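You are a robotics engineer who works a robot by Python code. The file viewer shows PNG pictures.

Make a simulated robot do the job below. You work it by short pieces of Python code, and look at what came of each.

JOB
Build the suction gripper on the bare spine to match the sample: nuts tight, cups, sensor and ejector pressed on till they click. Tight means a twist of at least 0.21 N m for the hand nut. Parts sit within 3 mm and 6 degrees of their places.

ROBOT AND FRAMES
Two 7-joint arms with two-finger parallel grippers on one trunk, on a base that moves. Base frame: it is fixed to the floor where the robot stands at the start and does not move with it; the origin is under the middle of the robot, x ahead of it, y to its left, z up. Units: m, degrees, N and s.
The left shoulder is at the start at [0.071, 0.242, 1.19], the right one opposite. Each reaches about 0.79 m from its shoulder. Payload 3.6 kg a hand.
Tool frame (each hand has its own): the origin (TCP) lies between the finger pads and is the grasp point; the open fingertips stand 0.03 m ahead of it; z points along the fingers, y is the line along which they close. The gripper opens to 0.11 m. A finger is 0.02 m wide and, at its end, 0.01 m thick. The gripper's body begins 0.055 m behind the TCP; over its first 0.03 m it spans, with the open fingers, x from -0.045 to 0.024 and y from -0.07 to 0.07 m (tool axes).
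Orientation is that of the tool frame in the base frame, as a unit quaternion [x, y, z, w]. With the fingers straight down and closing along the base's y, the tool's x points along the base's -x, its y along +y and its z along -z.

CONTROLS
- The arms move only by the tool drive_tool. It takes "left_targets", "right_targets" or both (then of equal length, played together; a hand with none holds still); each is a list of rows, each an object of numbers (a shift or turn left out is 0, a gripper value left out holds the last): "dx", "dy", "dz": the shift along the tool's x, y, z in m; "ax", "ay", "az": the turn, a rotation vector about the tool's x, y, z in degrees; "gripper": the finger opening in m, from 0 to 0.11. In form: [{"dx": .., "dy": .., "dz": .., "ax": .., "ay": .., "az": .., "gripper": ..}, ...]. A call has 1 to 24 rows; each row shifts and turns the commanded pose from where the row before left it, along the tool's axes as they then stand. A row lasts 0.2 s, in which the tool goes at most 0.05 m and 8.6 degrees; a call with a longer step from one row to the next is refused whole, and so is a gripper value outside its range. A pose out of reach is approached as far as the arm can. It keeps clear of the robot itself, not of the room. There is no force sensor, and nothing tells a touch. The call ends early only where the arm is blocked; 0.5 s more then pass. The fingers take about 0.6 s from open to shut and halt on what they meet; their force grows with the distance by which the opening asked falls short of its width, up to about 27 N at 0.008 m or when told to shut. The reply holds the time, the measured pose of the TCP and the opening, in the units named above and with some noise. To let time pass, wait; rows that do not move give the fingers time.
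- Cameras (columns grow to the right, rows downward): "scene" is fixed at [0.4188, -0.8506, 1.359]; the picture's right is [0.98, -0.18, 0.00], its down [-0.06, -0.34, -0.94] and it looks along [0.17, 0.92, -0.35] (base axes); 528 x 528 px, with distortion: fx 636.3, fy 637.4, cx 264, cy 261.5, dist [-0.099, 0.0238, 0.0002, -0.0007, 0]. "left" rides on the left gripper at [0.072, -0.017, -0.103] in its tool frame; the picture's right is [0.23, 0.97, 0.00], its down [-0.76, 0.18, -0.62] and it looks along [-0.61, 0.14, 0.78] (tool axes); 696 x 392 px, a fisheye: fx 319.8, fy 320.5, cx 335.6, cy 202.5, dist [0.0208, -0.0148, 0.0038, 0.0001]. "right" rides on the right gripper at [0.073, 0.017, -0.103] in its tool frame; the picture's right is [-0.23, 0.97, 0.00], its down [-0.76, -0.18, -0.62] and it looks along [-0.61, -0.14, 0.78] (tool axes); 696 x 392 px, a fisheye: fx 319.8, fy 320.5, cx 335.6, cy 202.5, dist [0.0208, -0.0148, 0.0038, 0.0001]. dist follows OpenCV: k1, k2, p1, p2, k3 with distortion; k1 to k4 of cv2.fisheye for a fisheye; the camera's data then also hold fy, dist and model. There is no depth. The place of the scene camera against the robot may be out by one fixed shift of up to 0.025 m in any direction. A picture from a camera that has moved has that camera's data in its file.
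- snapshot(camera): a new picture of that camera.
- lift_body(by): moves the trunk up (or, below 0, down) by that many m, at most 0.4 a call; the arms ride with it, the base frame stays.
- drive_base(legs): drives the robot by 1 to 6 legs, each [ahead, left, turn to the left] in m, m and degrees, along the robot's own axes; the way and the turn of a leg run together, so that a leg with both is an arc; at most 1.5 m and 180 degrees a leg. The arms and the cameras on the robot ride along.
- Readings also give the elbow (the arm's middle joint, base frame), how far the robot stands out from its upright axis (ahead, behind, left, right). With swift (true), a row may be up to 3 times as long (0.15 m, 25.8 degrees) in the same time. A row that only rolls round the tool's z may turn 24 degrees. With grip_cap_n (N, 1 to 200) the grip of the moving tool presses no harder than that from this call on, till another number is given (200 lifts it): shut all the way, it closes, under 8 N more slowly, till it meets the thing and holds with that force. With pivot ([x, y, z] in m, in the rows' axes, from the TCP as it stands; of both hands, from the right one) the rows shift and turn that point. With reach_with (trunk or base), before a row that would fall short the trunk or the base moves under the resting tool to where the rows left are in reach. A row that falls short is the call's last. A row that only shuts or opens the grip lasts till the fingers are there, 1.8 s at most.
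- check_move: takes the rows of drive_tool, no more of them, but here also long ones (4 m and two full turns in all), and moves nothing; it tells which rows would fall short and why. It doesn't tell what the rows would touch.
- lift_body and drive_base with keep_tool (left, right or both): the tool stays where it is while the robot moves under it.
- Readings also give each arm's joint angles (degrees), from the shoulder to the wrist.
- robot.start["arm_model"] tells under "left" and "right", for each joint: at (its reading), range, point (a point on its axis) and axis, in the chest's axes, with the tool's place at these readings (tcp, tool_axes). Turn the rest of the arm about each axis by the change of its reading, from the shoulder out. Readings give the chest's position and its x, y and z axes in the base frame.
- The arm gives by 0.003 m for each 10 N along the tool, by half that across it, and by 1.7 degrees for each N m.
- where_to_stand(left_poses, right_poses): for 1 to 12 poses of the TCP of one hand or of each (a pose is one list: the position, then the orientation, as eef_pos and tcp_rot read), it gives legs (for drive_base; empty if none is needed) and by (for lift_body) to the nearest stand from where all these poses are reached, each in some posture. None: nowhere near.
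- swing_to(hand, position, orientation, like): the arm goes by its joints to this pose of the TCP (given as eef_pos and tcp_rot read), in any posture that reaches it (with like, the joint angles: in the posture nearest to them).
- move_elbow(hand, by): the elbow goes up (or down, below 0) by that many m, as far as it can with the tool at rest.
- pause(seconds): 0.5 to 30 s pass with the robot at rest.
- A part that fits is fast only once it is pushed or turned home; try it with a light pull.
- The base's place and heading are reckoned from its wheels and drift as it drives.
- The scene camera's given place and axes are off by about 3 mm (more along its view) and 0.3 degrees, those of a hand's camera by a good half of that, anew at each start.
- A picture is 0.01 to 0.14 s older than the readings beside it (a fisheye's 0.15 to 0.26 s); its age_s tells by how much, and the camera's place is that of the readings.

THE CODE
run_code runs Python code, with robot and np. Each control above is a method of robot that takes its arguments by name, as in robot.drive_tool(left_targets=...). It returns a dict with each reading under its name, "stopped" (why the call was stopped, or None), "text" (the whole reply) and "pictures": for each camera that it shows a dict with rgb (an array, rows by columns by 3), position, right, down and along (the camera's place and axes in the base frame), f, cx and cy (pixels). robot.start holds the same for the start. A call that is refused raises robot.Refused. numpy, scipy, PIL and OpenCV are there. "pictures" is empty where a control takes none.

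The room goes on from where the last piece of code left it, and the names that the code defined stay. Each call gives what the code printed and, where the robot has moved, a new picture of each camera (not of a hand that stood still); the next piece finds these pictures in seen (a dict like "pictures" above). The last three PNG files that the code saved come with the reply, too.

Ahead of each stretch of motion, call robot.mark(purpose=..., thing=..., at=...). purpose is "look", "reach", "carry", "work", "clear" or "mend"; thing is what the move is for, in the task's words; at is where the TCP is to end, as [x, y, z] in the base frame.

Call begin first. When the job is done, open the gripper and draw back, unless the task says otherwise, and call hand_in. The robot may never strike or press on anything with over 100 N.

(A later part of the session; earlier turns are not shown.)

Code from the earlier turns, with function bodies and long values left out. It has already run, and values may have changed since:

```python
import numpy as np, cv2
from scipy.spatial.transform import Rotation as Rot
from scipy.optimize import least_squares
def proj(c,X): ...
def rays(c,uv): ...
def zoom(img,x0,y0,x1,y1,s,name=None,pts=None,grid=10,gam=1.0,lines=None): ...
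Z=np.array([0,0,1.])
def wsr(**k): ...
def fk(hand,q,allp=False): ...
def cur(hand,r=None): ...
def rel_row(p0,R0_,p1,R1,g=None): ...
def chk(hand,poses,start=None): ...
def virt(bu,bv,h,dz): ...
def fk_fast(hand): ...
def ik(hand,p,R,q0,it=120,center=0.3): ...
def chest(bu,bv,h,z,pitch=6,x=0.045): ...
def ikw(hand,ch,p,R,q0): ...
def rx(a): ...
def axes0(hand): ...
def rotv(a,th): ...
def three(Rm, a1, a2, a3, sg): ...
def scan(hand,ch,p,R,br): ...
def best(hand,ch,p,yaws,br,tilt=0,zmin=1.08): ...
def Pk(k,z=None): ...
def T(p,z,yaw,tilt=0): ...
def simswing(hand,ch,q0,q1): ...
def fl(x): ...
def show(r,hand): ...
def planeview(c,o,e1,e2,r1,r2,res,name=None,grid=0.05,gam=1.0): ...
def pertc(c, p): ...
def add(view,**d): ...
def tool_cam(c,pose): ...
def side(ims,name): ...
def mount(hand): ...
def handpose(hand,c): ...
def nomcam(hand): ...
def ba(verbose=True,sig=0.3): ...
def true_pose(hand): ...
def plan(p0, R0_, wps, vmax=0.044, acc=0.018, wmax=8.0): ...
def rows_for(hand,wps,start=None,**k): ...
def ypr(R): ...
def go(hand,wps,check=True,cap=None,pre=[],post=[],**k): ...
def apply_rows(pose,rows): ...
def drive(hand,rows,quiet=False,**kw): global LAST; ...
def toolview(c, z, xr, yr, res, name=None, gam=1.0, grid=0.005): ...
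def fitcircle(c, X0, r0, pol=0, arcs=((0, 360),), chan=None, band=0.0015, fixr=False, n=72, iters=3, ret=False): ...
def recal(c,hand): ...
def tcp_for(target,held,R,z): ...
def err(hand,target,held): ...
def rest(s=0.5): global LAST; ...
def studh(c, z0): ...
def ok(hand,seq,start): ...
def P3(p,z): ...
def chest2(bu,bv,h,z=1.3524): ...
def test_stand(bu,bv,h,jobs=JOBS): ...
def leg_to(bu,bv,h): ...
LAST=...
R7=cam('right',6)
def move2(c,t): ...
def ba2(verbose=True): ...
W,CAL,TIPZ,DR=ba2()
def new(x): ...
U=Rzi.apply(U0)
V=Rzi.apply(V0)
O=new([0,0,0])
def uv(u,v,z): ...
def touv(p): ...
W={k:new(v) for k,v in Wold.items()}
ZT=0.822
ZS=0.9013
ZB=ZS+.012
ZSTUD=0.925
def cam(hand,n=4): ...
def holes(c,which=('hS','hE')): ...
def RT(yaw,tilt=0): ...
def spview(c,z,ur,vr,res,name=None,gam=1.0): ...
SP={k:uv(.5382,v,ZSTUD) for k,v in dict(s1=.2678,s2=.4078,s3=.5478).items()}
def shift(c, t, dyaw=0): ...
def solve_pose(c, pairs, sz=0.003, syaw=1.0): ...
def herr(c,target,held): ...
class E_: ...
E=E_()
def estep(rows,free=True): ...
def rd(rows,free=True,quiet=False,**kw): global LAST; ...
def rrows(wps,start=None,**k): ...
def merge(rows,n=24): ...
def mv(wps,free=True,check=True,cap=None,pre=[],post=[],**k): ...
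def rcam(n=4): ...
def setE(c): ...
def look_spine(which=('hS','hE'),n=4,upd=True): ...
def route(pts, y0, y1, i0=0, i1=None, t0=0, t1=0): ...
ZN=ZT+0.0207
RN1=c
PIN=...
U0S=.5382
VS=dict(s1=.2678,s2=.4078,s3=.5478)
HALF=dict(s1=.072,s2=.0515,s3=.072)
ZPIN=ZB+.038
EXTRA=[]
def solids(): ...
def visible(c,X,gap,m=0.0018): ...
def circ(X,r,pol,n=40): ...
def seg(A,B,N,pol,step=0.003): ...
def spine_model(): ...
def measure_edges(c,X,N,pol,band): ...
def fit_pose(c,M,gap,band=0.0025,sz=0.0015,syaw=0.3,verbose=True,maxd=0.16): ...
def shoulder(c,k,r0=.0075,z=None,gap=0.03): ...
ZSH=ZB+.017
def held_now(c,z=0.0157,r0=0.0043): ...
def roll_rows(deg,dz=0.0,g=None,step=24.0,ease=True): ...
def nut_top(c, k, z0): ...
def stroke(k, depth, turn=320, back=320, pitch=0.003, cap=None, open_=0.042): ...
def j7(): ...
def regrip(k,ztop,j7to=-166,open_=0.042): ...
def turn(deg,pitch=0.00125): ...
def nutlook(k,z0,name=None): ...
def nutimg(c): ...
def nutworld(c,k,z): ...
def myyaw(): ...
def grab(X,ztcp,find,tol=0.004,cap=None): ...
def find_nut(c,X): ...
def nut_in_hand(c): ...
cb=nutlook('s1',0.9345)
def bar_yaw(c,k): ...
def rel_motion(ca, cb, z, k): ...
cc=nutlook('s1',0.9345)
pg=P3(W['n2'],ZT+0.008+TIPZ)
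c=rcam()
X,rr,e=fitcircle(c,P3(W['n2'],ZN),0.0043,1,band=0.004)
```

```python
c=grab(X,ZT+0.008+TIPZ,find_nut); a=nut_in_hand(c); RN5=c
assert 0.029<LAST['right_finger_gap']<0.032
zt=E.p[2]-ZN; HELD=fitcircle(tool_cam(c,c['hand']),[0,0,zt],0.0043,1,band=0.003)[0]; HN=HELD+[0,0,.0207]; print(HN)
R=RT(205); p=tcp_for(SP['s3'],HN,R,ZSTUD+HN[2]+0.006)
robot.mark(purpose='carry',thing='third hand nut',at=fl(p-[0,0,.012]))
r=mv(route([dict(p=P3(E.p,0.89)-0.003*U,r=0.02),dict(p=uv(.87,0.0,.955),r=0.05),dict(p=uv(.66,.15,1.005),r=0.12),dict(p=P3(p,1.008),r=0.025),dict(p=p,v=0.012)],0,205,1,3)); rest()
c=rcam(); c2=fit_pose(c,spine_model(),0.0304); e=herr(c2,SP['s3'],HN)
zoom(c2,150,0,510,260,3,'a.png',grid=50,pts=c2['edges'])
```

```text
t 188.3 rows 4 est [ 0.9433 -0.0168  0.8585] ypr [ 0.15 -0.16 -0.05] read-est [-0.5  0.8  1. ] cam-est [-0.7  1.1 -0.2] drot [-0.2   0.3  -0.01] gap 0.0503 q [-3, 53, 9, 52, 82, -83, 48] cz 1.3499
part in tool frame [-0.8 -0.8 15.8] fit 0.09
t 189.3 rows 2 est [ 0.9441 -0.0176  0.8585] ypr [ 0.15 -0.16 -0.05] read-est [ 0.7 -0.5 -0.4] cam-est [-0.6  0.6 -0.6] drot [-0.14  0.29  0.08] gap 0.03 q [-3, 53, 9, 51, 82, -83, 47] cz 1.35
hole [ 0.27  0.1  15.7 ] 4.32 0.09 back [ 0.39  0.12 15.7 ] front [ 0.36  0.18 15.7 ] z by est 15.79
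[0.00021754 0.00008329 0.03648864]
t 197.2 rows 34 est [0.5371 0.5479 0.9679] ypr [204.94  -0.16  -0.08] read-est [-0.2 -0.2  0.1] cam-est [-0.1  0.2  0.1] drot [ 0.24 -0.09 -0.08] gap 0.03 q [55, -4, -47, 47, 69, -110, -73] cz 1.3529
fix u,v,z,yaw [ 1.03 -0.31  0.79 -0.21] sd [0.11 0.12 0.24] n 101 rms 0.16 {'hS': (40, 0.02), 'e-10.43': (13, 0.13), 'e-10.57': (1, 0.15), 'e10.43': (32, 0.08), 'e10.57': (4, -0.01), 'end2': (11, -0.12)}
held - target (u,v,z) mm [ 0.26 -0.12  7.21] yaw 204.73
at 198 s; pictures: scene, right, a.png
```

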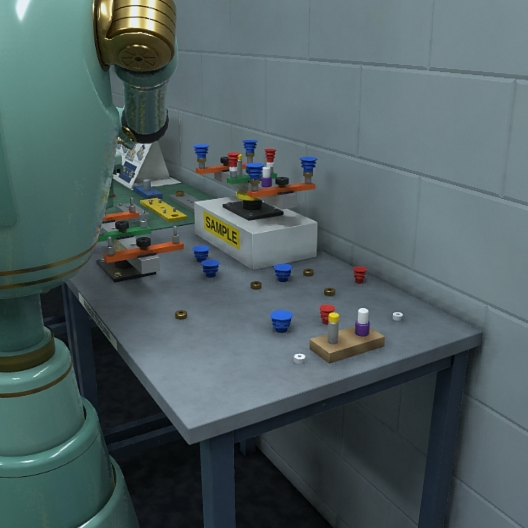

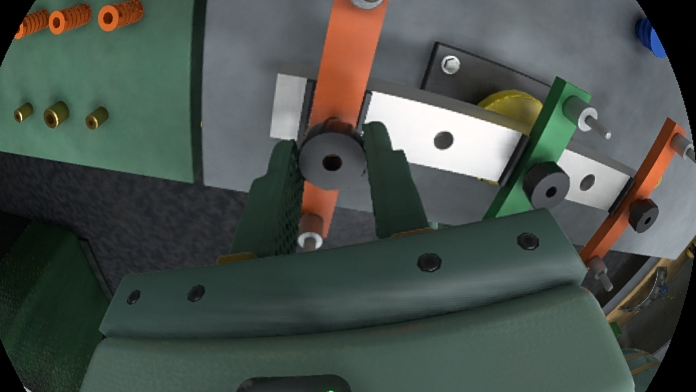

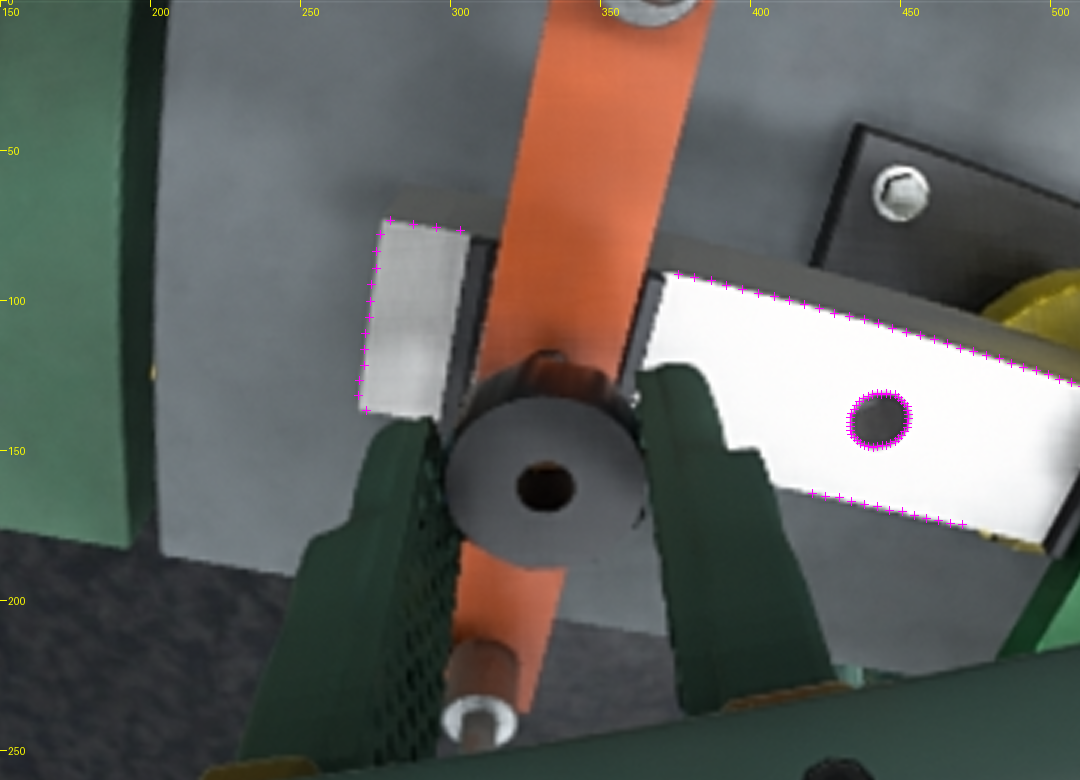

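```python
setE(c2); R=RT(204.7); p=tcp_for(SP['s3'],HN,R,ZSTUD+HN[2]-0.0072)
robot.mark(purpose='work',thing='third hand nut',at=fl(p-[0,0,.004]))
r=mv([dict(p=P3(p,E.p[2]-0.003),R=R,r=0.001,v=0.004),dict(p=p,R=R,v=0.0035)],free=False); rest()
c=rcam(); c2=fit_pose(c,spine_model(),0.0304,sz=0.003); e=herr(c2,SP['s3'],HN)
if e[2]<-0.0035:
    r=rd(roll_rows(165-j7(),0.0),free=False); c=nutlook('s3',0.9385); zt=c['ztop']; herr(c,SP['s3'],HN); side([nutimg(c)],'a.png')
```

```text
t 199.0 rows 5 est [0.538  0.5478 0.9543] ypr [204.7  -0.    0. ] read-est [0.2 1.3 1.8] cam-est [-0.7  0.2  0.2] drot [-0.35 -0.03  0.21] gap 0.0301 q [56, -5, -48, 42, 68, -106, -76] cz 1.353
fix u,v,z,yaw [ 0.68  0.12  2.09 -0.09] sd [0.12 0.11 0.21] n 92 rms 0.12 {'hS': (40, 0.0), 'e-10.43': (5, 0.12), 'e10.43': (32, 0.04), 'e10.57': (4, -0.03), 'end2': (11, -0.04)}
held - target (u,v,z) mm [ 0.68  0.12 -5.11] yaw 204.61
t 202.1 rows 11 est [0.538  0.5478 0.9543] ypr [323.9  -0.    0. ] read-est [-1.2 -0.9  0.1] cam-est [-0.2 -0.1  0.2] drot [-0.03  0.34 -0.02] gap 0.03 q [48, -16, -13, 44, 35, -112, 154] cz 1.3526
fix u,v,z,yaw [ 0.04  0.53  0.06 -0.21] sd [0.26 0.12 0.84] n 39 rms 0.06 {'e-10.43': (20, -0.0), 'e-10.57': (4, 0.0), 'e10.43': (1, 0.05), 'e10.57': (3, -0.02), 'end2': (11, -0.0)}
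nut top 0.9377 gap to bar mm 3.66 fit 0.07
held - target (u,v,z) mm [-0.32  0.71 -7.14] yaw 323.69
at 203 s; pictures: scene, right, a.png
```

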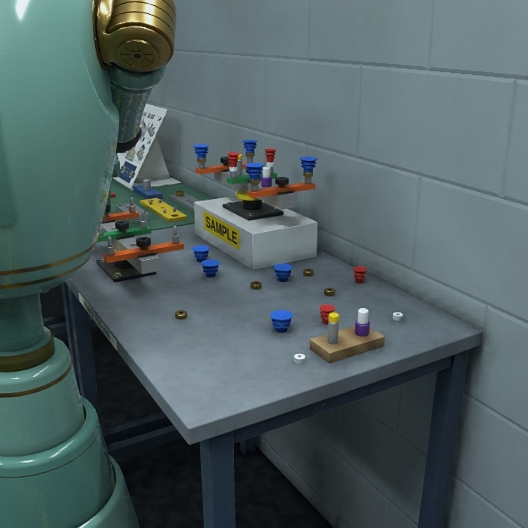

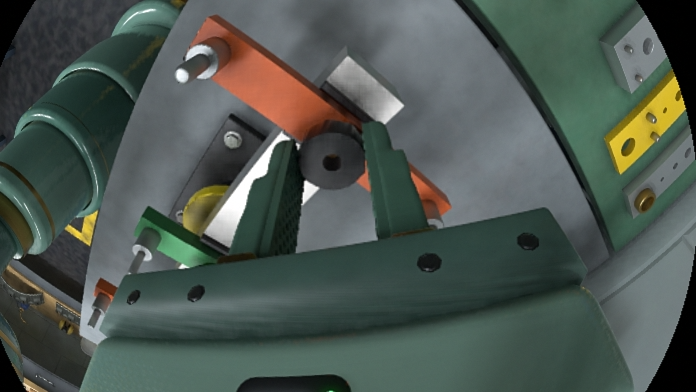

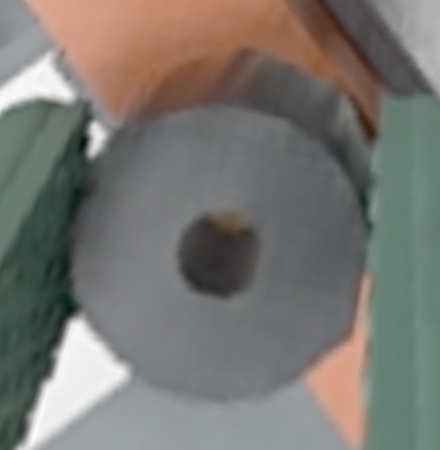

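```python
TURNED=241; ims=[]
zpred=lambda:0.9343+max(0,1470-TURNED)/360*0.00125
for i in range(3):
    regrip('s3',zpred()); c0=rcam(2); c0['ztop']=zpred(); a=164-j7()
    turn(a); TURNED+=a; c=nutlook('s3',zpred()); print('turned',TURNED,'pred',round(zpred(),4),touv(LAST['right_elbow'])); c['ztop']=zpred(); ims+=[nutimg(c0),nutimg(c)]
side([i.resize((260,266)) for i in ims],'a.png')
```

```text
t 207.2 rows 18 est [0.5382 0.5478 0.9543] ypr [284.  -0.   0.] read-est [ 0.7 -0.5 -1.2] cam-est [-1.2  0.9 -2.1] drot [-0.06  0.42  0.52] gap 0.0306 q [57, -4, -53, 43, 72, -104, -155] cz 1.3522
t 210.6 rows 15 est [0.5382 0.5478 0.9532] ypr [325.3  -0.    0. ] read-est [-0.3  0.1 -1.1] cam-est [-0.6  0.2 -1.1] drot [-0.2   0.06  0.14] gap 0.0306 q [49, -16, -16, 42, 37, -111, 153] cz 1.352
fix u,v,z,yaw [-0.16  0.46 -0.95 -0.07] sd [0.24 0.11 0.73] n 44 rms 0.05 {'e-10.43': (24, 0.0), 'e-10.57': (4, -0.0), 'e10.43': (2, -0.01), 'e10.57': (3, 0.02), 'end2': (11, -0.0)}
nut top 0.9367 gap to bar mm 2.66 fit 0.1
turned 559.7 pred 0.9375 [0.503  0.2587 1.1681]
t 215.6 rows 18 est [0.5382 0.5478 0.9532] ypr [284.8  -0.    0. ] read-est [-1.4  0.6  0. ] cam-est [-0.7  1.1 -2.5] drot [-0.2   0.3   0.49] gap 0.0309 q [57, -4, -52, 42, 71, -104, -156] cz 1.3508
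t 219.1 rows 15 est [0.5382 0.5478 0.9521] ypr [325.  -0.   0.] read-est [-0.2  1.2 -0.6] cam-est [-2.4  0.3 -1. ] drot [-0.16  0.14  0.28] gap 0.0309 q [49, -15, -16, 42, 38, -111, 154] cz 1.3511
fix u,v,z,yaw [-0.83  0.92 -0.56  0.01] sd [0.24 0.11 0.73] n 42 rms 0.05 {'e-10.43': (22, 0.0), 'e-10.57': (4, -0.02), 'e10.43': (2, 0.02), 'e10.57': (3, -0.01), 'end2': (11, -0.0)}
nut top 0.9358 gap to bar mm 1.81 fit 0.09
turned 879.5 pred 0.9364 [0.5003 0.2603 1.1692]
t 223.9 rows 18 est [0.5382 0.5478 0.9521] ypr [285.  -0.   0.] read-est [-1.7 -0.1 -1.2] cam-est [-0.7  0.7 -3.4] drot [-0.13  0.31  0.44] gap 0.0301 q [57, -4, -53, 42, 71, -104, -156] cz 1.3511
t 227.4 rows 15 est [0.5382 0.5478 0.9509] ypr [324.8  -0.    0. ] read-est [-0.2  0.1 -1.3] cam-est [-1.2 -0.3 -1.9] drot [-0.    0.36  0.3 ] gap 0.0301 q [49, -15, -18, 42, 39, -110, 154] cz 1.3529
fix u,v,z,yaw [-0.41  0.64 -1.54  0.08] sd [0.26 0.11 0.79] n 41 rms 0.07 {'e-10.43': (21, 0.01), 'e-10.57': (4, -0.05), 'e10.43': (2, 0.11), 'e10.57': (3, -0.05), 'end2': (11, -0.0)}
nut top 0.9343 gap to bar mm 0.3 fit 0.07
turned 1199.7 pred 0.9352 [0.5062 0.2654 1.1674]
at 228 s; pictures: scene, right, a.png
```

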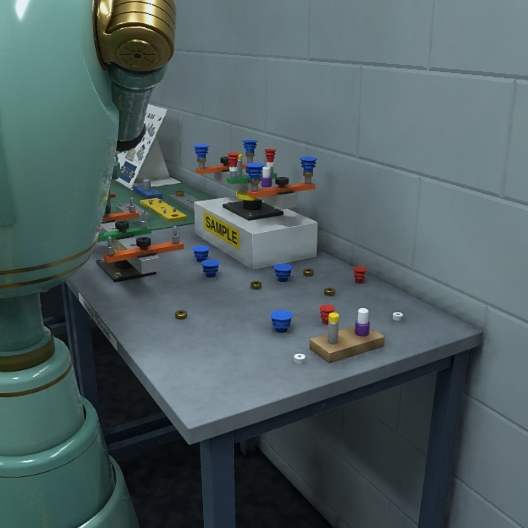

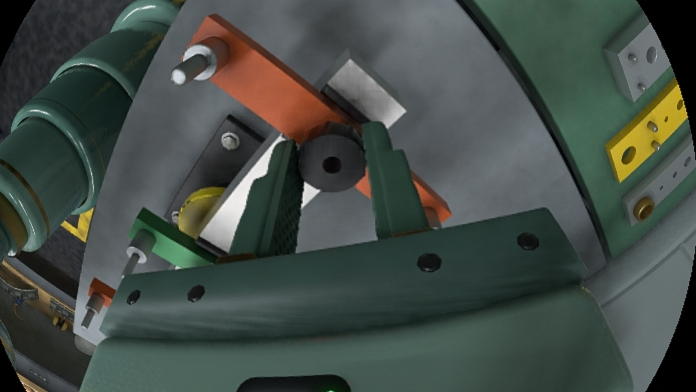

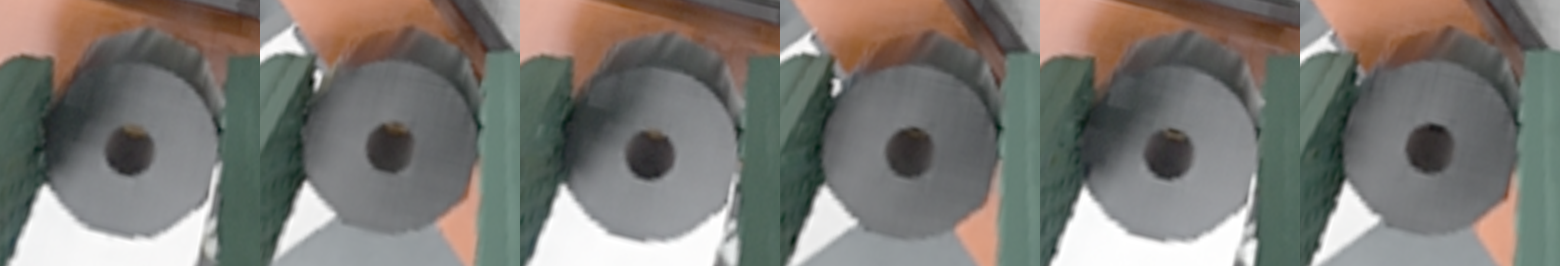

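```python
regrip('s3',0.935); c0=rcam(2); c0['ztop']=0.935
turn(235); ca=nutlook('s3',0.9345); side([nutimg(c0),nutimg(ca)],'b.png')
r=rd([dict(az=10.),dict(az=10.)],free=False); cb=nutlook('s3',0.9345)
side([nutworld(x,'s3',0.9205) for x in(ca,cb)],'a.png')
```

```text
t 232.4 rows 18 est [0.5382 0.5478 0.9507] ypr [284.8  -0.    0. ] read-est [ 0.2  0.1 -1.5] cam-est [-0.7 -0.4 -2.4] drot [-0.4   0.17  0.71] gap 0.0307 q [57, -4, -53, 41, 72, -103, -157] cz 1.3523
t 235.4 rows 11 est [0.5382 0.5478 0.9499] ypr [49.8 -0.   0. ] read-est [-0.4 -0.1 -1. ] cam-est [-1.8 -0.  -1.8] drot [-0.23  0.35  0.34] gap 0.0307 q [51, -10, -31, 42, 52, -108, 74] cz 1.352
fix u,v,z,yaw [-0.09 -0.35 -1.94  0.28] sd [0.18 0.1  0.4 ] n 94 rms 0.11 {'hS': (40, 0.09), 'e-10.43': (22, -0.06), 'e-10.57': (1, 0.05), 'e10.43': (31, 0.01)}
nut top 0.9333 gap to bar mm -0.69 fit 0.08
t 236.7 rows 2 est [0.5382 0.5478 0.9499] ypr [29.8 -0.   0. ] read-est [-0.5 -0.  -1. ] cam-est [-1.3  0.6 -1.9] drot [-0.15  0.36  1.05] gap 0.0307 q [51, -11, -28, 42, 49, -109, 92] cz 1.352
fix u,v,z,yaw [-0.26 -0.15 -1.21  0.69] sd [0.21 0.11 0.37] n 105 rms 0.16 {'hS': (40, 0.08), 'e-10.43': (32, -0.0), 'e-10.57': (3, -0.08), 'e10.43': (28, 0.1), 'end2': (2, -0.49)}
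nut top 0.934 gap to bar mm 0.05 fit 0.08
at 237 s; pictures: scene, right, b.png, a.png
```

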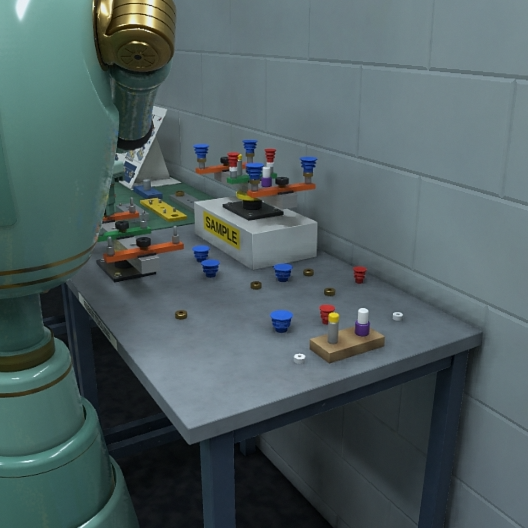

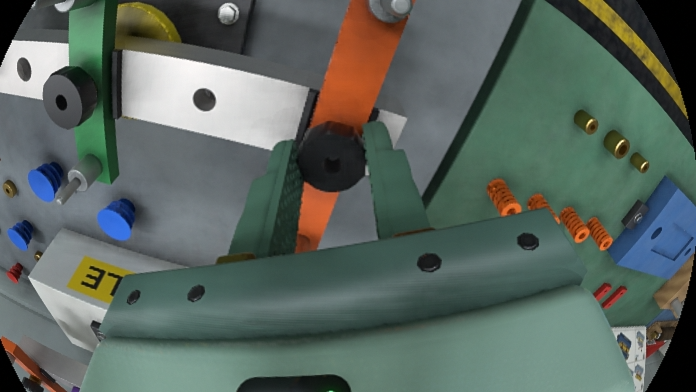

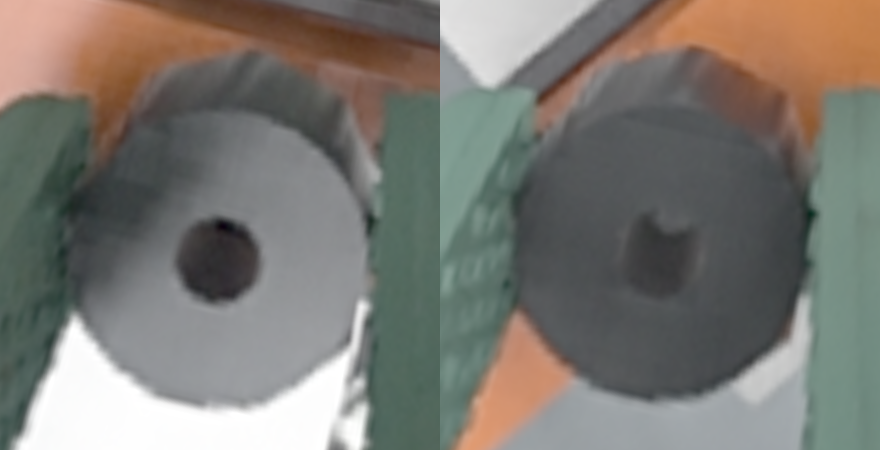

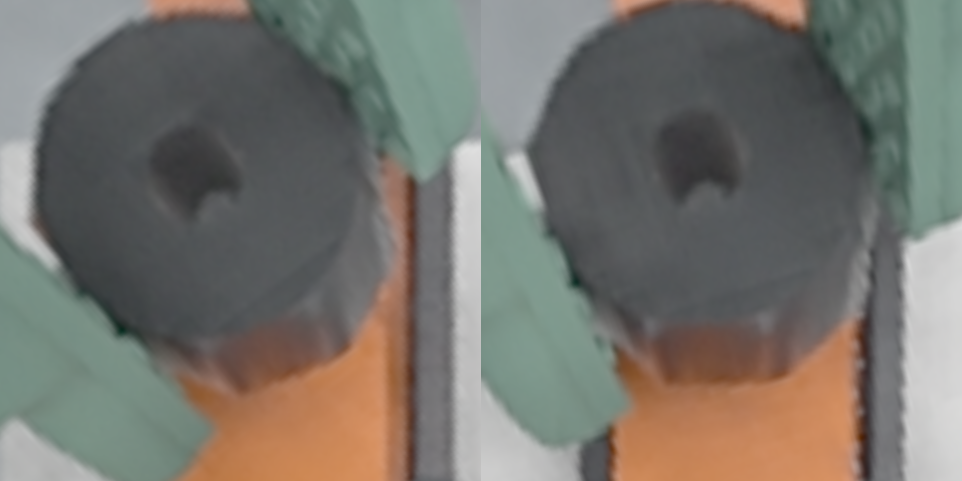

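```python
r=rd([dict(az=12.5),dict(az=12.5)],free=False); cd=nutlook('s3',0.9342)
side([nutworld(x,'s3',0.9205) for x in(cb,cd)],'a.png')
```

```text
t 237.9 rows 2 est [0.5382 0.5478 0.9499] ypr [ 4.8 -0.   0. ] read-est [-0.2  0.2 -0.7] cam-est [ 0.6 -0.5 -1.7] drot [-0.32 -0.06  0.56] gap 0.0307 q [50, -13, -24, 41, 45, -110, 116] cz 1.352
fix u,v,z,yaw [ 0.01  0.17 -0.09  0.27] sd [0.17 0.1  0.23] n 104 rms 0.17 {'hS': (40, 0.02), 'e-10.43': (32, 0.03), 'e-10.57': (4, -0.07), 'e10.43': (21, 0.18), 'end2': (7, -0.12)}
nut top 0.9348 gap to bar mm 0.77 fit 0.11
at 238 s; pictures: scene, right, a.png
```

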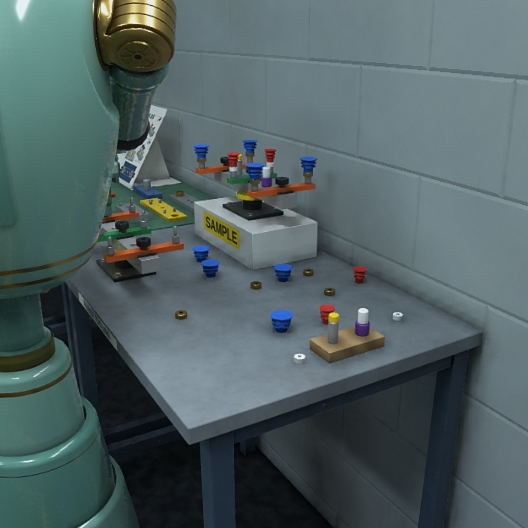

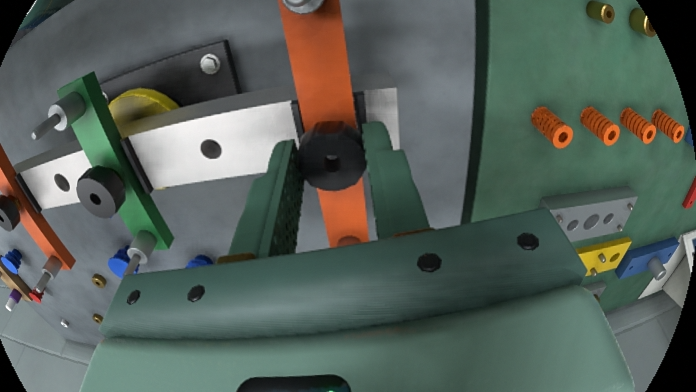

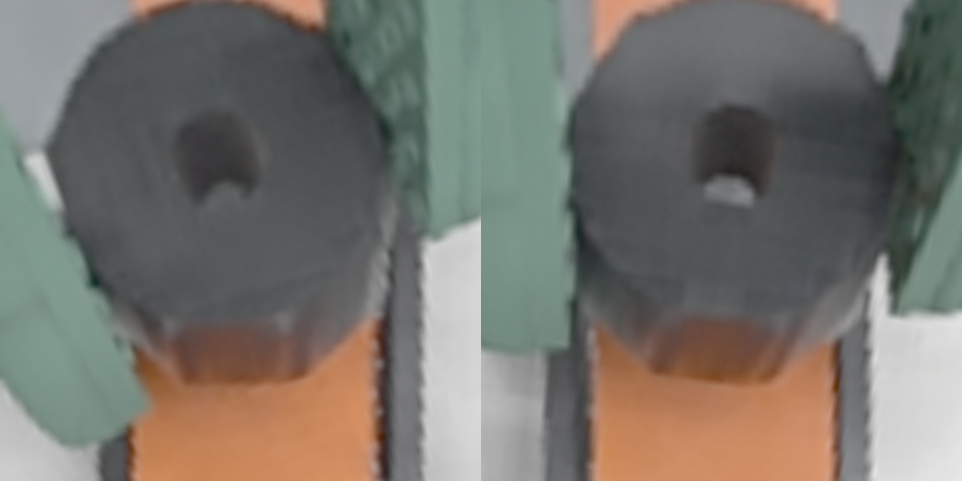

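```python
r=rd([dict(az=9.),dict(az=9.)],free=False); rest(); ce=rcam(); ce=fit_pose(ce,spine_model(),0.0307,sz=0.003,syaw=1.5)
r=rd([dict(gripper=0.046),dict(gripper=0.046)],free=False); rest(); cf=rcam(); cf=fit_pose(cf,spine_model(),0.046,sz=0.003,syaw=1.5)
print('spring',ypr(ce['hand'][1])[0]-ypr(cf['hand'][1])[0])
side([nutworld(x,'s3',0.9205) for x in(cd,ce,cf)],'a.png')
```

```text
t 239.1 rows 2 est [0.5382 0.5478 0.9499] ypr [346.8  -0.    0. ] read-est [-0.3  0.1 -0.6] cam-est [-1.4 -1.3 -2.2] drot [-0.34  0.22  1.2 ] gap 0.0306 q [50, -14, -20, 42, 42, -110, 132] cz 1.352
fix u,v,z,yaw [-0.1   0.25 -0.14  0.91] sd [0.15 0.1  0.21] n 97 rms 0.16 {'hS': (40, -0.03), 'e-10.43': (31, 0.04), 'e-10.57': (4, -0.15), 'e10.43': (12, 0.23), 'end2': (10, -0.05)}
t 240.3 rows 2 est [0.5382 0.5478 0.9499] ypr [346.8  -0.    0. ] read-est [-1.6 -0.1 -0.9] cam-est [-0.4  0.4  0.3] drot [-0.39  0.09  0.51] gap 0.0455 q [50, -14, -20, 42, 42, -110, 133] cz 1.352
fix u,v,z,yaw [-0.38  0.34  0.3   0.38] sd [0.16 0.12 0.25] n 69 rms 0.12 {'hS': (20, 0.03), 'e-10.43': (31, 0.01), 'e-10.57': (4, -0.1), 'e10.43': (7, 0.15), 'end2': (7, -0.04)}
spring 0.5304960848230982
at 241 s; pictures: scene, right, a.png
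```

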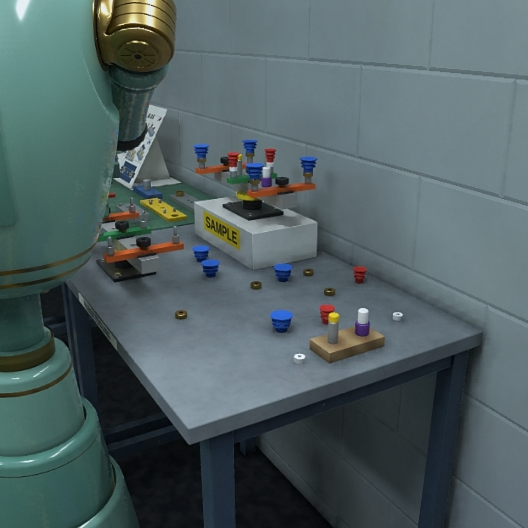

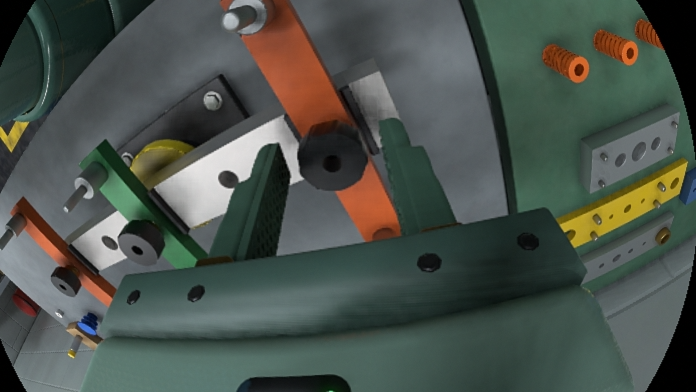

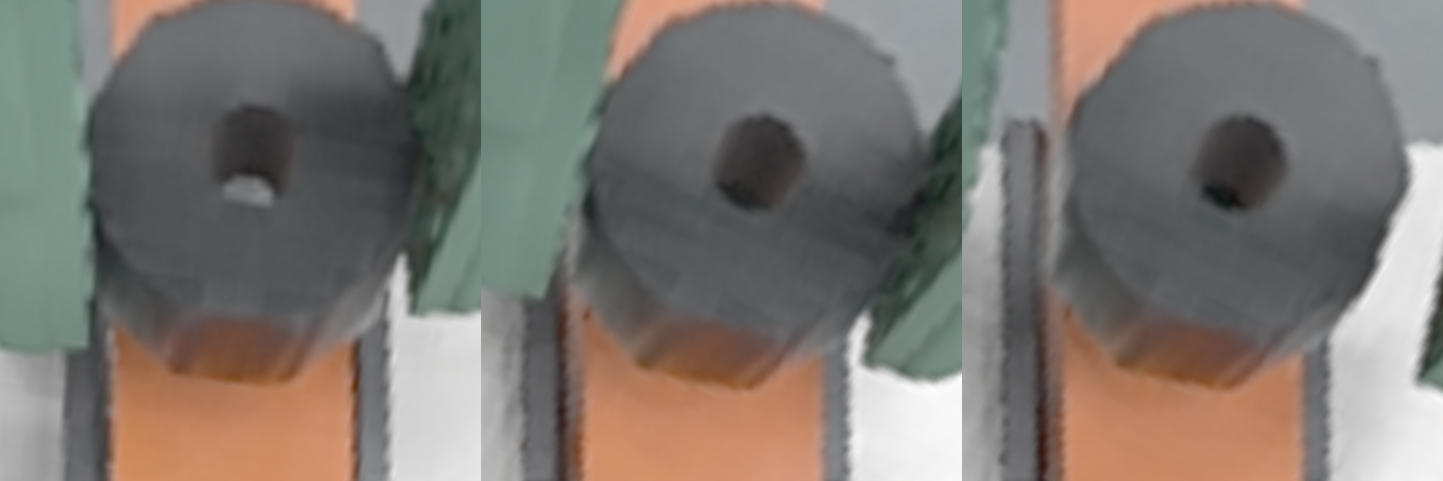

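```python
EXTRA.append((U0S,VS['s3'],.0155,ZB,0.9345))
BARP={k:np.zeros(3) for k in VS}; BARS={k:np.array([.0005,.0005,np.radians(.7)]) for k in VS}
RINGED=set()
def barpt(k,loc,bp=None):
    bp=BARP[k] if bp is None else bp; loc=np.atleast_2d(loc); cs,sn=np.cos(bp[2]),np.sin(bp[2])
    return O+np.outer(U0S+bp[0]+cs*loc[:,0]-sn*loc[:,1],U)+np.outer(VS[k]+bp[1]+sn*loc[:,0]+cs*loc[:,1],V)+np.outer(loc[:,2],Z)
def pinpos(pn,z=None):
    k='s'+pn[1]; return barpt(k,[HALF[k]*(1 if pn[2]=='f' else -1),0,z or ZPIN])[0]
def bar_model(c,k):
    h=HALF[k]; L=h+.0125; cp=touv(c['position']); cu,cv=cp[0]-U0S,cp[1]-VS[k]; out=[]
    for s in(-1,1):
        z=ZS if s*cv>0.0125 else ZB
        for e in(-1,1):
            us=e*np.arange(.029,L-.002,.002); out.append(('side',np.c_[us,0*us+s*.0125,0*us+z],np.tile([0,s,0.],(len(us),1)),1))
        z=ZS if s*cu>L else ZB; vs=np.arange(-.0105,.0106,.0015); out.append(('end%d'%s,np.c_[0*vs+s*L,vs,0*vs+z],np.tile([s,0,0.],(len(vs),1)),1))
        if 'p'+k[1]+('f' if s>0 else 'n') not in RINGED:
            X,N,_=circ(np.array([s*h,0,ZSH]),.0075,0,32); out.append(('sh%d'%s,X,N,0))
    return out
def edge_meas(c,X,N,ch,band,k):
    img=np.asarray(c['rgb'],np.float32); lum=img.mean(2)
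    chroma=((img[...,1]-img[...,0]) if k=='s2' else (img[...,0]-img[...,2]))/(lum+25)*150
    q=np.zeros((len(X),2)); good=np.zeros(len(X),bool)
    for j,g in((0,lum),(1,chroma)):
        m=ch==j
        if m.any():
            cc=dict(c); cc['rgb']=g[...,None]; q[m],good[m]=measure_edges(cc,X[m],N[m],np.full(m.sum(),-1),band)
    return q,good
def fit_bar(c,k,gap,band=0.0025,sz=0.0012,syaw=0.4,store=True,maxd=0.17):
    M=spine_model(); nS=np.concatenate([[n]*len(v[0]) for n,v in M.items()]); XS,NS,pS_=[np.concatenate([v[i] for v in M.values()]) for i in range(3)]
    vis=visible(c,XS,gap)&(np.linalg.norm((XS-c['hand'][0])[:,:2],axis=1)<maxd); XS,NS,pS_,nS=XS[vis],NS[vis],pS_[vis],nS[vis]
    B=bar_model(c,k); nB=np.concatenate([[b[0]]*len(b[1]) for b in B]); XB=np.concatenate([b[1] for b in B]); NB=np.concatenate([b[2] for b in B]); ch=np.concatenate([[b[3]]*len(b[1]) for b in B])
    NBw=np.outer(NB[:,0],U)+np.outer(NB[:,1],V); vis=visible(c,barpt(k,XB)+NBw*0.0021,gap,m=0.0015)&visible(c,barpt(k,XB)+[0,0,.0006]+NBw*(ch==1)[:,None]*.0005,gap,m=0.0)
    XB,NBw,ch,nB=XB[vis],NBw[vis],ch[vis],nB[vis]; p=np.r_[np.zeros(4),BARP[k]]
    for b in(band,0.0012,0.0008):
        cs=shift(c,p[:3],p[3]); qS,gS=measure_edges(cs,XS,NS,pS_,b) if len(XS) else (np.zeros((0,2)),np.zeros(0,bool)); qB,gB=edge_meas(cs,barpt(k,XB,p[4:]),NBw,ch,b,k)
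        d=rays(c,np.r_[qS,qB]); good=np.r_[gS,gB]; N=np.r_[NS,NBw]
        def f(p):
            X=np.r_[XS,barpt(k,XB,p[4:])]; cc=shift(c,p[:3],p[3]); dd=Rot.from_euler('z',p[3]).apply(d); P=cc['position']+dd*((X[:,2]-cc['position'][2])/dd[:,2])[:,None]
            return np.r_[(((P-X)*N).sum(1)*good)/0.00045,p[2]/sz,np.degrees(p[3])/syaw,p[:2]/0.003,(p[4:]-BARP[k])/BARS[k]]
        s=least_squares(f,p,x_scale=0.001,loss='soft_l1',f_scale=0.7); p=s.x
    sd=np.sqrt(np.diag(np.linalg.inv(s.jac.T@s.jac))); rs=s.fun[:-7]*0.45; c2=shift(c,p[:3],p[3]); c2['edges']=np.r_[qS,qB][good]; names=np.r_[nS,nB]
    if store: BARP[k]=p[4:].copy(); BARS[k]=np.minimum(BARS[k],np.maximum(sd[4:]*1.5,[.0002,.0002,np.radians(.15)]))
    print('fix u,v,z,yaw',np.round([p[:3]@U*1e3,p[:3]@V*1e3,p[2]*1e3,np.degrees(p[3])],2),'sd',np.round(sd[:3]*1e3,2),'bar',np.round([p[4]*1e3,p[5]*1e3,np.degrees(p[6])],2),'rms',np.round(np.sqrt(np.mean(rs[good]**2)),2),{str(n):(int((good&(names==n)).sum()),float(np.round(np.mean(rs[good&(names==n)]),2))) for n in dict.fromkeys(names) if (good&(names==n)).any()})
    return c2
HELDCYL=[]
x1=fit_bar(cc,'s1',0.046); x3=fit_bar(cf,'s3',0.046); x2=fit_bar(cf,'s2',0.046,maxd=0.25)
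zoom(x1,130,30,530,260,3,'a.png',grid=0,pts=x1['edges']); zoom(x3,130,0,530,260,3,'b.png',grid=0,pts=x3['edges'])
print({n:touv(pinpos(n)).tolist() for n in PIN})
```

```text
fix u,v,z,yaw [-0.02  0.11 -0.38 -0.  ] sd [0.17 0.15 0.19] bar [ 0.03 -0.2   0.03] rms 0.23 {'e-10.29': (2, 0.01), 'e-10.23': (4, -0.1), 'e10.23': (4, -0.1), 'end1': (20, 0.08), 'side': (66, -0.18), 'end-1': (7, 0.34), 'sh-1': (12, 0.32), 'sh1': (26, 0.09)}
fix u,v,z,yaw [-0.1   0.11  0.21  0.02] sd [0.18 0.15 0.28] bar [ 0.17 -0.22 -0.23] rms 0.17 {'hS': (20, 0.05), 'e-10.43': (31, 0.02), 'e-10.57': (4, -0.09), 'e10.43': (7, 0.2), 'end2': (7, 0.06), 'side': (48, -0.14), 'sh-1': (13, 0.0)}
fix u,v,z,yaw [-0.12  0.07  0.29  0.03] sd [0.12 0.14 0.14] bar [-0.82 -1.39 -0.86] rms 0.17 {'hS': (20, 0.08), 'hE': (31, -0.13), 'e-10.29': (24, 0.03), 'e-10.43': (31, 0.02), 'e-10.57': (4, -0.06), 'e10.29': (11, 0.06), 'e10.43': (7, 0.23), 'end2': (7, 0.02), 'side': (25, 0.06), 'end-1': (15, 0.03), 'sh-1': (26, 0.17)}
{'p1n': [0.4662, 0.2676, 0.9513], 'p1f': [0.6102, 0.2676, 0.9513], 'p2n': [0.4854, 0.4072, 0.9513], 'p2f': [0.5894, 0.4056, 0.9513], 'p3n': [0.4664, 0.5479, 0.9513], 'p3f': [0.6104, 0.5473, 0.9513]}
at 241 s; pictures: a.png, b.png
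```

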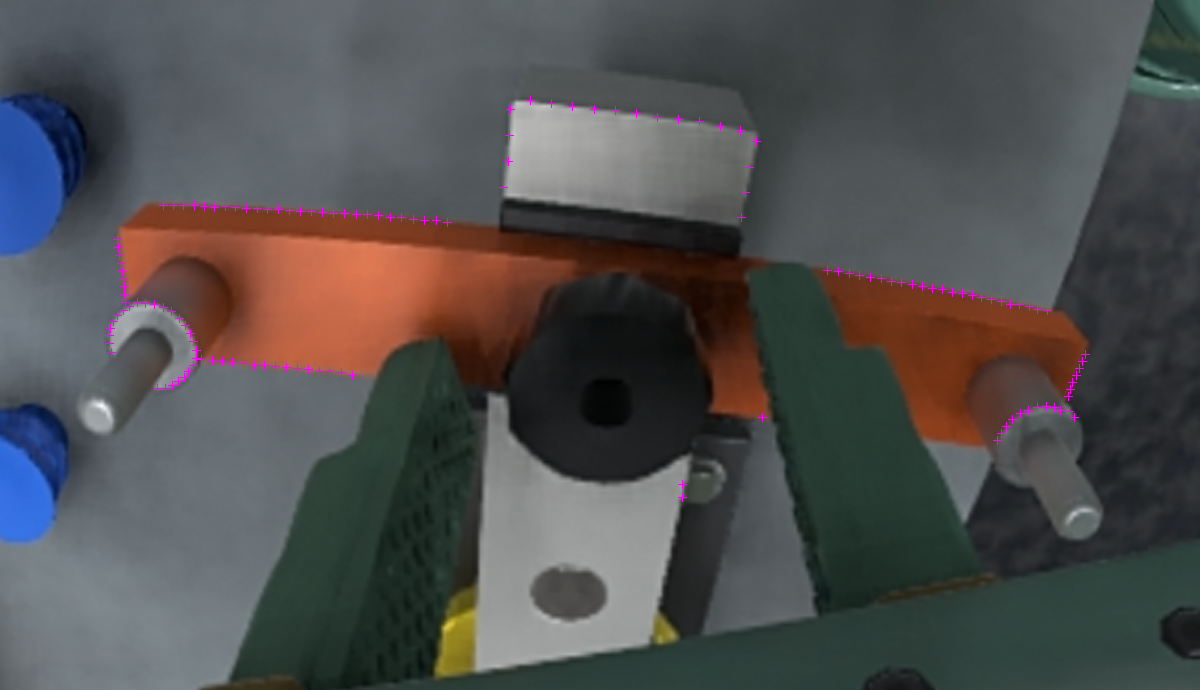

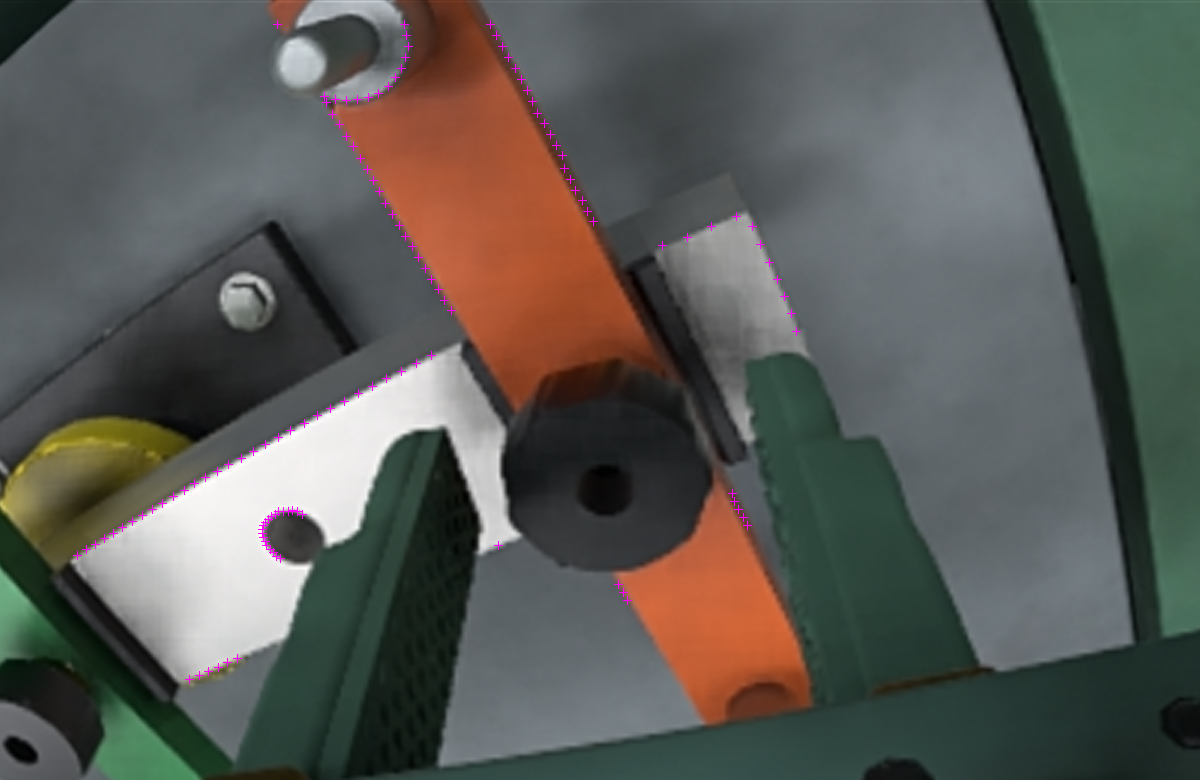

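```python
BARP['s2']=np.array([-.0005,0,0]); BARS['s2']=np.array([.0005,.0005,np.radians(.7)])
setE(x3)
ZR=ZT+0.0097
def find_ring(c,X,ro=0.012,ri=0.0038,band=0.004):
    a,r1,e1=fitcircle(c,X,ri,1,band=min(band,ri-0.0005))
    if band>0.003: a,r1,e1=fitcircle(c,a,ri,1,band=0.002)
    p,R=c['hand']; a0=np.degrees(np.arctan2(*R.apply([1,0,0])[[1,0]]))
    b,r2,e2=fitcircle(c,a,ro,-1,band=0.001,arcs=((a0-50,a0+50),(a0+130,a0+230)))
    print('  hole',touv(a),round(r1*1e3,2),round(e1,2),'outer',touv(b),round(r2*1e3,2),round(e2,2)); return a,e1
def to_part(name,thing,ztcp,yaw,g,via,hover=0.03,zup=1.0,last=None,tilt=0):
    pg=P3(W[name],ztcp); robot.mark(purpose='reach',thing=thing,at=fl(pg))
    last=last if last is not None else -0.02*U+0.02*V
    pts=[dict(p=P3(E.p,zup),r=0.02,g=g)]+[dict(p=q,r=0.1) for q in via]+[dict(p=pg+[0,0,hover+.055]+last,r=0.05),dict(p=pg+[0,0,hover])]
    mv(route(pts,myyaw(),yaw,0,len(pts)-2,0,tilt)); rest(); print('elbow',touv(LAST['right_elbow'])); return rcam()
c=to_part('br2','brass ring',ZT+0.003+TIPZ,110,0.042,[uv(.62,.28,1.0)])
X,e=find_ring(c,P3(W['br2'],ZR))
zoom(c,240,40,440,220,4,'a.png',grid=20,pts=proj(c,[X]))
```

```text
t 246.1 rows 21 est [0.7456 0.1581 0.8824] ypr [109.81  -0.02   0.22] read-est [ 0.4 -0.7 -0.1] cam-est [-0.3  0.5 -0.6] drot [-0.17  0.18 -0.21] gap 0.0422 q [-6, 56, -18, 103, 76, -89, -1] cz 1.3524
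elbow [ 0.6917 -0.1124  1.1687]
  hole [0.7462 0.1582 0.8317] 4.13 0.05 outer [0.7461 0.1577 0.8317] 11.64 0.13
at 247 s; pictures: scene, right, a.png
```

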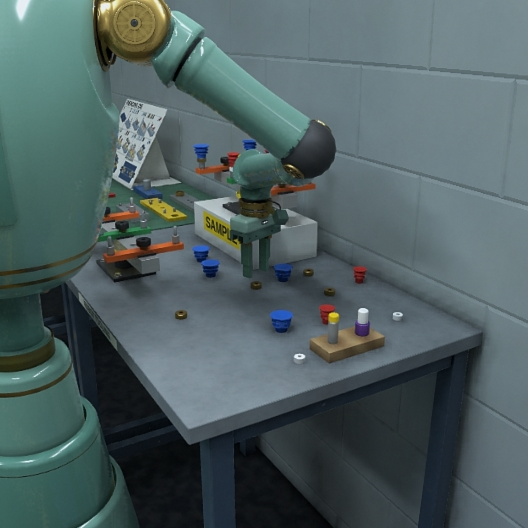

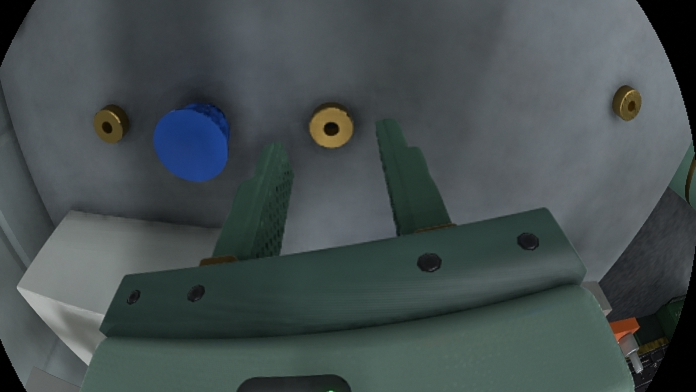

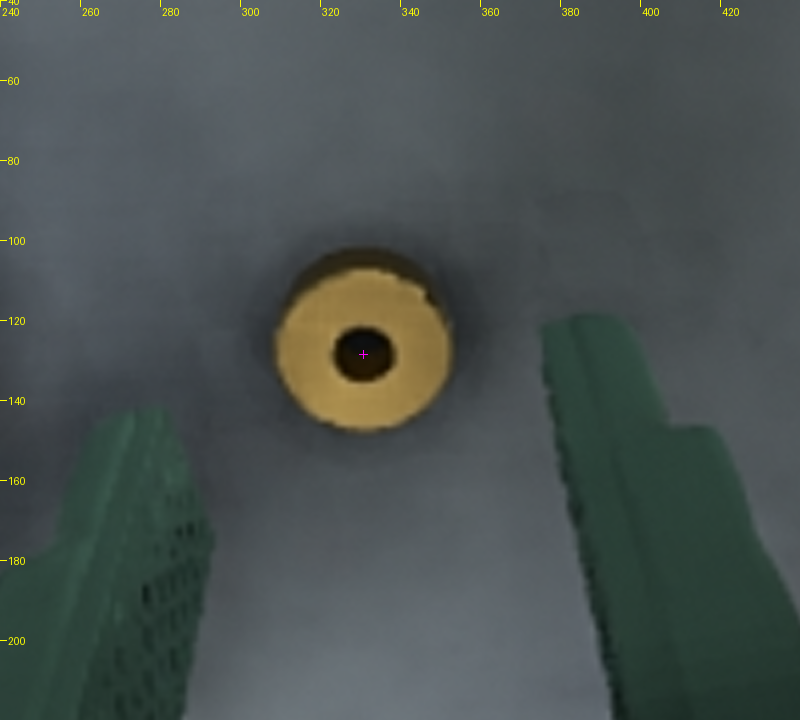

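```python
c=grab(X,ZT+0.003+TIPZ,lambda c,X:find_ring(c,X,0.0117,0.0041,0.003))
def ring_in_hand(c,ro,ri):
    t=tool_cam(c,c['hand']); zt=E.p[2]-ZR; a,r1,e1=fitcircle(t,[0,0,zt],ri,1,band=0.002); b,r2,e2=fitcircle(t,a,ro,-1,band=0.001,arcs=((-50,50),(130,230)))
    print('in hand',np.round(a*1e3,2),round(r1*1e3,2),round(e1,2),'outer',np.round(b*1e3,2),round(r2*1e3,2),round(e2,2)); return a
HELD=ring_in_hand(c,0.0117,0.0041); GAP=LAST['right_finger_gap']; assert 0.02<GAP<0.026
toolview(c,HELD[2],(-.02,.025),(-.03,.03),0.0001,'b.png',gam=.8,grid=0.01)
HB=HELD+[0,0,ZR-ZT]; HELDCYL=[(HELD[0],HELD[1],.012,HELD[2],HB[2])]
def to_pin(pn,thing,yaw,via,zup=0.93,above=0.006,ztravel=1.005,tilt=0):
    R=RT(yaw,tilt); o=R.apply(HB); p=pinpos(pn)-o+[0,0,above]
    robot.mark(purpose='carry',thing=thing,at=fl(p-[0,0,above+.02]))
    pts=[dict(p=P3(E.p,zup),r=0.05)]+[dict(p=q,r=0.1) for q in via]+[dict(p=P3(p,max(ztravel,p[2]+.022)),r=0.018),dict(p=p,v=0.012)]
    t0=ypr(E.R)[1] if tilt else 0
    mv(route(pts,myyaw(),yaw,0,len(pts)-2,t0,tilt)); rest(); print('elbow',touv(LAST['right_elbow']))
    c=fit_bar(rcam(),'s'+pn[1],GAP); herr(c,pinpos(pn),HB); return c
c2=to_pin('p3f','brass ring',150,[uv(.64,.27,1.01)])
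zoom(c2,150,0,550,260,3,'a.png',grid=50,pts=c2['edges'])
```

```text
t 247.8 rows 4 est [0.7457 0.1578 0.8526] ypr [109.82  -0.04   0.09] read-est [-0.3 -1.   0.6] cam-est [-1.3 -0.4 -2.1] drot [-0.18  0.09  0.02] gap 0.0422 q [-5, 52, -20, 97, 72, -86, -5] cz 1.3524
  hole [0.7468 0.1575 0.8317] 4.11 0.09 outer [0.7468 0.157  0.8317] 11.71 0.08
part in tool frame [ 0.7 -0.9 20.9] fit 0.09
t 248.6 rows 2 est [0.7468 0.1575 0.8526] ypr [109.82  -0.04   0.09] read-est [-0.8 -0.8  0.9] cam-est [ 0.6 -0.   0. ] drot [-0.07  0.07  0.01] gap 0.0228 q [-5, 52, -20, 97, 72, -86, -5] cz 1.3524
in hand [-0.16  0.05 20.93] 4.13 0.06 outer [ 0.31  0.22 20.93] 11.9 0.06
t 252.3 rows 16 est [0.6101 0.5476 0.9893] ypr [150.09  -0.1   -0.16] read-est [-0.7  0.5  0.9] cam-est [ 0.3 -0.2  0.4] drot [ 0.26 -0.26  0.17] gap 0.0228 q [60, 1, -46, 43, 73, -110, -25] cz 1.3527
elbow [0.5872 0.2574 1.2002]
fix u,v,z,yaw [-0.34 -0.53  0.06 -0.11] sd [0.27 0.17 0.4 ] bar [ 0.29 -0.31  0.18] rms 0.22 {'hS': (40, -0.03), 'e-10.43': (32, 0.05), 'e10.43': (32, 0.05), 'e10.57': (1, -0.0), 'end2': (1, -0.45), 'side': (59, -0.06), 'end1': (15, 0.06), 'sh1': (16, 0.0)}
held - target (u,v,z) mm [-0.78 -0.61  7.46] yaw 149.98
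at 253 s; pictures: scene, right, b.png, a.png
```

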